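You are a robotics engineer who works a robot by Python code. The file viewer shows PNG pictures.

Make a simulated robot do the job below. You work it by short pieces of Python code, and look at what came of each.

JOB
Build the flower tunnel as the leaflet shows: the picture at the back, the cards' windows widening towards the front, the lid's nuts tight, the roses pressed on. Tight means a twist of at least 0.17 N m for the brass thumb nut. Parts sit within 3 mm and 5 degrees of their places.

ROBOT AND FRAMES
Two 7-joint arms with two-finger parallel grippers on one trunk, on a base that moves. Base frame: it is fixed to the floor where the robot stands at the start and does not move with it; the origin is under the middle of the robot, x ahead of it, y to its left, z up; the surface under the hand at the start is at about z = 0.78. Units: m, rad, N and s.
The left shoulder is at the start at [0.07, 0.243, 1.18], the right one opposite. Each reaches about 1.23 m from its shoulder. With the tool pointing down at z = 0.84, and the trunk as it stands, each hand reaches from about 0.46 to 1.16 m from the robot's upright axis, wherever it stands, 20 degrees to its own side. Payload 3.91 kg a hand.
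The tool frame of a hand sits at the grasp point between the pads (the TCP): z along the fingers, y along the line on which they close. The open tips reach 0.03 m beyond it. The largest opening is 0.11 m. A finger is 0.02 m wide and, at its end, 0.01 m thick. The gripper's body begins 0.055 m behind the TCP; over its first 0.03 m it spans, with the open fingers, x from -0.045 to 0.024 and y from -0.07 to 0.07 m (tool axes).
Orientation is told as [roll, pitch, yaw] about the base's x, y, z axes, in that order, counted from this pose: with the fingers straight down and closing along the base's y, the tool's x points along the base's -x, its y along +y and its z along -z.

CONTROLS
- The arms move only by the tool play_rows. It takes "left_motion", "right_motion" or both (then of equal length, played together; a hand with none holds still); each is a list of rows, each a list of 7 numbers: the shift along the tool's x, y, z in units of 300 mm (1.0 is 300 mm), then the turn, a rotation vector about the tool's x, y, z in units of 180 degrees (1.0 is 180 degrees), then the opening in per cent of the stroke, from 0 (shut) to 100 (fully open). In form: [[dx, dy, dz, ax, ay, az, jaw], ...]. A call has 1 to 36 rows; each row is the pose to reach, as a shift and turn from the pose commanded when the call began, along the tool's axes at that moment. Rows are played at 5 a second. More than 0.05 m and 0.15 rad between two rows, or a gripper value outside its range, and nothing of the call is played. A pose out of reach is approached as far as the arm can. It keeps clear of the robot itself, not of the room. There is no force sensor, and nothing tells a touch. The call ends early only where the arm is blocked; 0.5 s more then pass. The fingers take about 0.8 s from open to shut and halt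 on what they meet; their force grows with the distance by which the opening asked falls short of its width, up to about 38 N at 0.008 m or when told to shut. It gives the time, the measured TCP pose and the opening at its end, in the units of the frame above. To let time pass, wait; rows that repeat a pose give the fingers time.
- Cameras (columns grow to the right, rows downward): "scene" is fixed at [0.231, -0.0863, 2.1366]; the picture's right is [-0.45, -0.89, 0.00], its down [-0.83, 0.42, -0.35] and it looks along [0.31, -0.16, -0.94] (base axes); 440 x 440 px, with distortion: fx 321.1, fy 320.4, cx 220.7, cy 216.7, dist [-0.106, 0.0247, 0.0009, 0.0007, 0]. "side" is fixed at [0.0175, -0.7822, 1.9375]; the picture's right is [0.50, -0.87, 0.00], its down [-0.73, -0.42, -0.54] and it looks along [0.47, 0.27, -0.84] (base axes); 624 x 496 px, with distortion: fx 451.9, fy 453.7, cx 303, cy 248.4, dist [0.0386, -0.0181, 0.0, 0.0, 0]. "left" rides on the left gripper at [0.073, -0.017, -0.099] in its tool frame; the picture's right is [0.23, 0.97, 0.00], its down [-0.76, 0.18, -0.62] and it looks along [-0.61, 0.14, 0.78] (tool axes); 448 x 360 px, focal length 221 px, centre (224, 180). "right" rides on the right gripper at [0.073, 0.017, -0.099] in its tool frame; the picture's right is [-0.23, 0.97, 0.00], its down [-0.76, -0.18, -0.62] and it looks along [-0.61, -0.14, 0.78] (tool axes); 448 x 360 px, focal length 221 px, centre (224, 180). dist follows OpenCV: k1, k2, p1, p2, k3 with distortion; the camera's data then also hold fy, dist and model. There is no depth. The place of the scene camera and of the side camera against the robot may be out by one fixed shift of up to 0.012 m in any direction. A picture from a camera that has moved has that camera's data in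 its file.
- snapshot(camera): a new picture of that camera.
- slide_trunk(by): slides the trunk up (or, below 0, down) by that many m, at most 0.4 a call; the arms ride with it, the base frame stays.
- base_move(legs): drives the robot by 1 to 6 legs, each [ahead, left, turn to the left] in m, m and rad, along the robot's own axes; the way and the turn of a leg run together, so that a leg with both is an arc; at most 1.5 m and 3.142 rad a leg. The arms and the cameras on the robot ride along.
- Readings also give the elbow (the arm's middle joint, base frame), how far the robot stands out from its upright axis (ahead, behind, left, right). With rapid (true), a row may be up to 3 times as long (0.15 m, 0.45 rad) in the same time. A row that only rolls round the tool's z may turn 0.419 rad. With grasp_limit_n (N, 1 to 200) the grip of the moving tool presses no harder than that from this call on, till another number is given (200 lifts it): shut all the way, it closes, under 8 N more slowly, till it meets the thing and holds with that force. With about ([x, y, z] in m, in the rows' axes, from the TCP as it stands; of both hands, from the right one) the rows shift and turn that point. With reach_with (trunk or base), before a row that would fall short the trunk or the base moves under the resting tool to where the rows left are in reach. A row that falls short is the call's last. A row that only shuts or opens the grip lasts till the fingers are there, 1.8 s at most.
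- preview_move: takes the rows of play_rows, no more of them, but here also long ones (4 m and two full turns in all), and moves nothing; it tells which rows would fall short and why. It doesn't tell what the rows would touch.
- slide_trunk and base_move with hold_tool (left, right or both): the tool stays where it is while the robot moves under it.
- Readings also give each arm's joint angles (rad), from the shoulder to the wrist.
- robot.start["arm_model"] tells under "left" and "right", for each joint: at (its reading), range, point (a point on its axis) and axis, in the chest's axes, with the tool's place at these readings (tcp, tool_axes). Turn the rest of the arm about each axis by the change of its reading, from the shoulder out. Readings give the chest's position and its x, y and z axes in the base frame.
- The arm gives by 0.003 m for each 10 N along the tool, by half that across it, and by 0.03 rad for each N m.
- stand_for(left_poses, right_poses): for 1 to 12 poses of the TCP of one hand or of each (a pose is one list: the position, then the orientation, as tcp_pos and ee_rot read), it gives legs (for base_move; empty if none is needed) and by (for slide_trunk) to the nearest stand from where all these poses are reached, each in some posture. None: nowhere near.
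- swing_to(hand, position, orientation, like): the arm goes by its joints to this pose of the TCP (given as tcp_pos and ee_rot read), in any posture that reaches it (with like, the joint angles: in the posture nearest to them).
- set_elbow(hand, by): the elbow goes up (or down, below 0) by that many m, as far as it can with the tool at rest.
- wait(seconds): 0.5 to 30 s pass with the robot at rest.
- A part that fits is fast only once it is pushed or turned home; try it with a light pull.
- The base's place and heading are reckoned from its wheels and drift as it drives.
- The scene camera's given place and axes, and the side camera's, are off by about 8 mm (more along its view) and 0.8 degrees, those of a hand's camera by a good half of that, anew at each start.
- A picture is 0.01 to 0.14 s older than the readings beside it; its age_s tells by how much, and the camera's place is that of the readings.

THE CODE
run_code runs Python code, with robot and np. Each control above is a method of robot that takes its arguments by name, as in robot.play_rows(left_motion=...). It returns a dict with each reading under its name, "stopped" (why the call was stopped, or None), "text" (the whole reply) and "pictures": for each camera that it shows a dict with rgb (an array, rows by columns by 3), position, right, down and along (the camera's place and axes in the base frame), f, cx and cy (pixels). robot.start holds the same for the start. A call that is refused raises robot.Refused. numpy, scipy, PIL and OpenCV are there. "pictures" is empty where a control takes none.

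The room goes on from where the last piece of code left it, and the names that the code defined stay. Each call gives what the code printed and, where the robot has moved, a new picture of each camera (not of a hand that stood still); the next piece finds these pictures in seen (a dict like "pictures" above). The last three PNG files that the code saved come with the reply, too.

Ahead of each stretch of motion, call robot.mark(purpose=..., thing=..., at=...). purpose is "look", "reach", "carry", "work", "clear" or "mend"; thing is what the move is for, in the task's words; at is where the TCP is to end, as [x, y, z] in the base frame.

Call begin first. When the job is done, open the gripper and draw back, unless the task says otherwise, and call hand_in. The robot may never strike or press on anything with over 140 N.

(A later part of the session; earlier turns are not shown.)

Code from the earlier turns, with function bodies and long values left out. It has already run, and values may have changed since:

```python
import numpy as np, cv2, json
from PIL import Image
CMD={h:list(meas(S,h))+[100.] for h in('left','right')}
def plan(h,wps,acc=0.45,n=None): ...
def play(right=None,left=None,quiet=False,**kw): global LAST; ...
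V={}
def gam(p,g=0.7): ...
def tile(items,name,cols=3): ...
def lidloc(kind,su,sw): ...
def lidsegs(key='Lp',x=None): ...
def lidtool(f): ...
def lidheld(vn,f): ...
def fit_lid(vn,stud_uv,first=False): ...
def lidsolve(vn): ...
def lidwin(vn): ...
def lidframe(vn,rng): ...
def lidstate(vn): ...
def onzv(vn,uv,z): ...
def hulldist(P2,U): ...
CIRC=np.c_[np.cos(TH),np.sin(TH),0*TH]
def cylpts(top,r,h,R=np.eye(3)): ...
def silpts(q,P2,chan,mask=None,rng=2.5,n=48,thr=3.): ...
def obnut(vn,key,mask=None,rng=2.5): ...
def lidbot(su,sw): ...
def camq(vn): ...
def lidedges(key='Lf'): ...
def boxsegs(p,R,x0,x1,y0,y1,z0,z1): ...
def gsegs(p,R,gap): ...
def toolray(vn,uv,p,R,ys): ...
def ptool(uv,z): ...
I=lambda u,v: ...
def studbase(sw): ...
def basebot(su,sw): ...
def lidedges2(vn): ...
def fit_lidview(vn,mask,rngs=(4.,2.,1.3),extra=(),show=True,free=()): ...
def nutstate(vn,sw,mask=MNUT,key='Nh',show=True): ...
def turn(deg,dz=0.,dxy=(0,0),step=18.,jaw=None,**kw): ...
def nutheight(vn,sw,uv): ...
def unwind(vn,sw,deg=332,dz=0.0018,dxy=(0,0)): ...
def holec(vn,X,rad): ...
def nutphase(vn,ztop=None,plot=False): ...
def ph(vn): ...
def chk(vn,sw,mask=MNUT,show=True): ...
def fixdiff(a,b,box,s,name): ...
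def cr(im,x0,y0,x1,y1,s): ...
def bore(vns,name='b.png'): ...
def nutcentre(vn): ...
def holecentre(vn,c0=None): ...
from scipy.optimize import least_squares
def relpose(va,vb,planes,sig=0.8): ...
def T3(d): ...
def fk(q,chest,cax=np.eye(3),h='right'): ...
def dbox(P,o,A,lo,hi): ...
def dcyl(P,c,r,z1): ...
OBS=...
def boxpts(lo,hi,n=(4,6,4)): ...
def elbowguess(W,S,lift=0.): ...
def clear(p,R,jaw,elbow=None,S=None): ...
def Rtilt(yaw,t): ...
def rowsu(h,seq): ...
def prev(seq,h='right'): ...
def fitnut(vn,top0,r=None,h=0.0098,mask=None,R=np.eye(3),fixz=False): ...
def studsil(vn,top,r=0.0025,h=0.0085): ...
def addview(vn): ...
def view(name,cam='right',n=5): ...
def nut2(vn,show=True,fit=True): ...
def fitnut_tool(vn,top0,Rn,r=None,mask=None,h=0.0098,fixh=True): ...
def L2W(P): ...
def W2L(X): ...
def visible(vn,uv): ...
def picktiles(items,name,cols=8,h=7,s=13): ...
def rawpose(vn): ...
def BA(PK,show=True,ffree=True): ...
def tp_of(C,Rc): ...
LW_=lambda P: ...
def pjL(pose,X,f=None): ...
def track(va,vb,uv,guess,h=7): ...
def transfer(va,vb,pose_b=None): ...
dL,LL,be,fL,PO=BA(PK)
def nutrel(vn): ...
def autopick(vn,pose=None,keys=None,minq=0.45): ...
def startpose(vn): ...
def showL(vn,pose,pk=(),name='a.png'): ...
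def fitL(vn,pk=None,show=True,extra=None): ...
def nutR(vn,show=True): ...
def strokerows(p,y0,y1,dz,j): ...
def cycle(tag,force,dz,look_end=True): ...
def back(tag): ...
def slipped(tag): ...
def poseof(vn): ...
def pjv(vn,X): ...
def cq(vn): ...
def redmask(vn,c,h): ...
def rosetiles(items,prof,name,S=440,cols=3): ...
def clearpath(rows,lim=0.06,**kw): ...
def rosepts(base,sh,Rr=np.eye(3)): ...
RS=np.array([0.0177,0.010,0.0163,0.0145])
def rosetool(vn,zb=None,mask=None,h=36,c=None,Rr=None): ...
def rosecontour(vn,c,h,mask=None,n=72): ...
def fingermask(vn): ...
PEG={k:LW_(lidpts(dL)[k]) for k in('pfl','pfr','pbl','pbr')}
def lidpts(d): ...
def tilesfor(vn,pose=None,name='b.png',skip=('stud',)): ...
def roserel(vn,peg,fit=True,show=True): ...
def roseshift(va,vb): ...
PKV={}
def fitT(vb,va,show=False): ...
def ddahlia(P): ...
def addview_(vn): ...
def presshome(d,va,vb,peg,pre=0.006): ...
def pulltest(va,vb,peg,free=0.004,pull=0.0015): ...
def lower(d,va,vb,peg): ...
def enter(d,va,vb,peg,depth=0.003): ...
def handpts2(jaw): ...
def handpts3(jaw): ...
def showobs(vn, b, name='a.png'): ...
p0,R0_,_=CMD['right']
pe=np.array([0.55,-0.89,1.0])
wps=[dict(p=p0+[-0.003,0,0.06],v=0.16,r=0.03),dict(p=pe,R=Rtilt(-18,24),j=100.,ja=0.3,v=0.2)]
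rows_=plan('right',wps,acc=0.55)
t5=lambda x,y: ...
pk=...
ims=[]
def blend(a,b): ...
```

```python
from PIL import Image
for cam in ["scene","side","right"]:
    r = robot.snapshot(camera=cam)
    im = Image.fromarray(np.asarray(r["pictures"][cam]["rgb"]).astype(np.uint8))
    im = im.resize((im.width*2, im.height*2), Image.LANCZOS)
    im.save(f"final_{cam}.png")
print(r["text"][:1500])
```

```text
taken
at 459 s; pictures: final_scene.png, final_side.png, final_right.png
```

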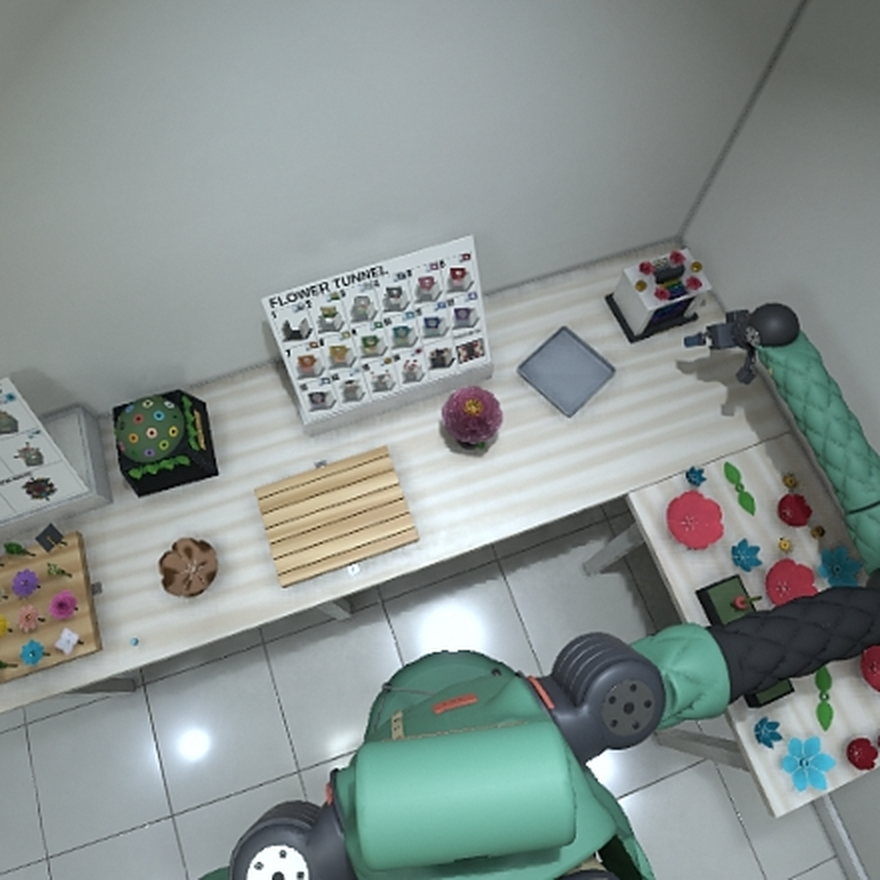

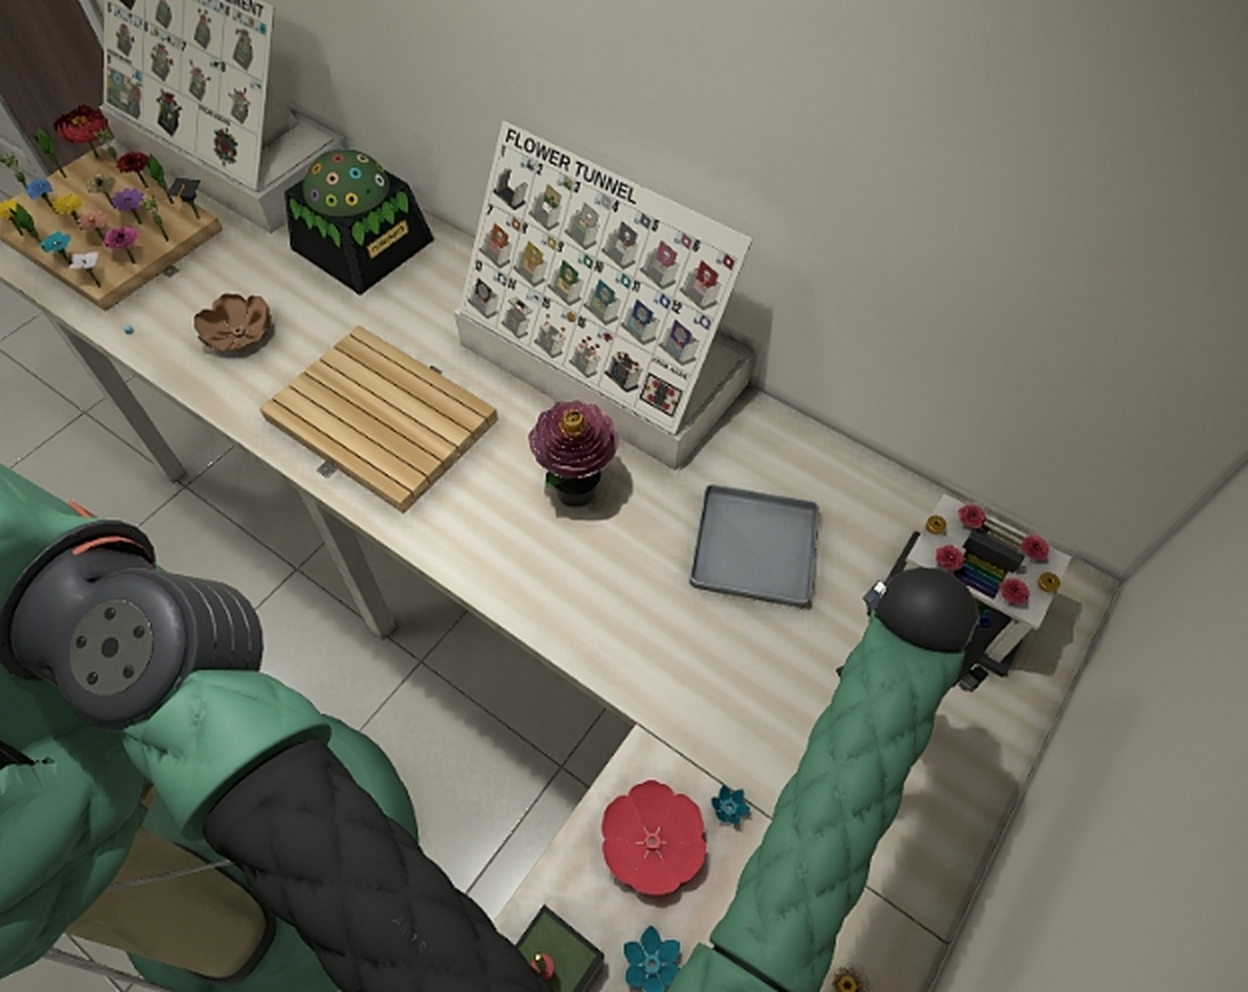

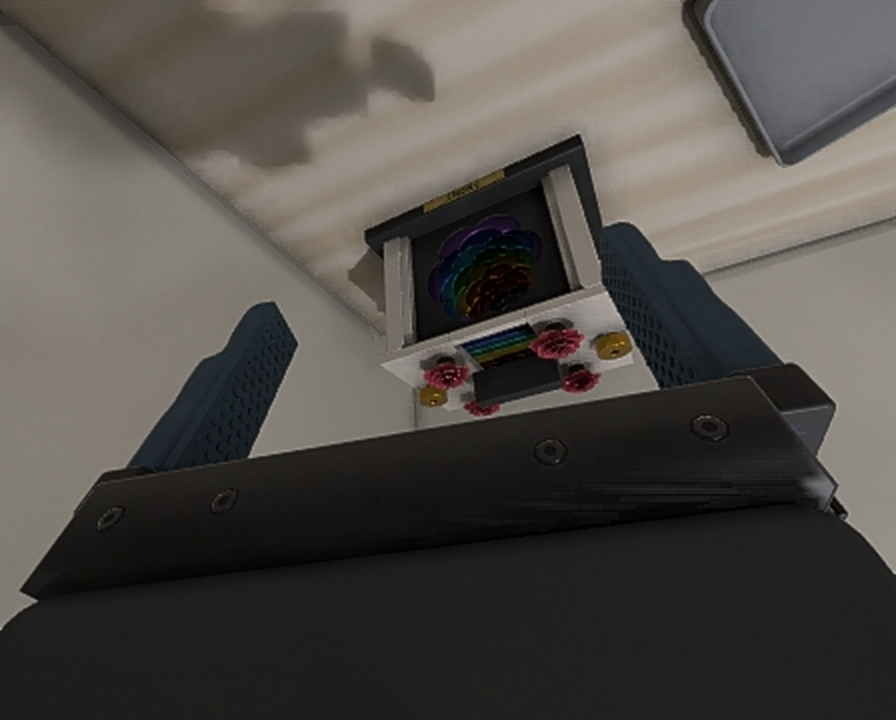

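Request:
hand_in()

```text
Handed in.
```

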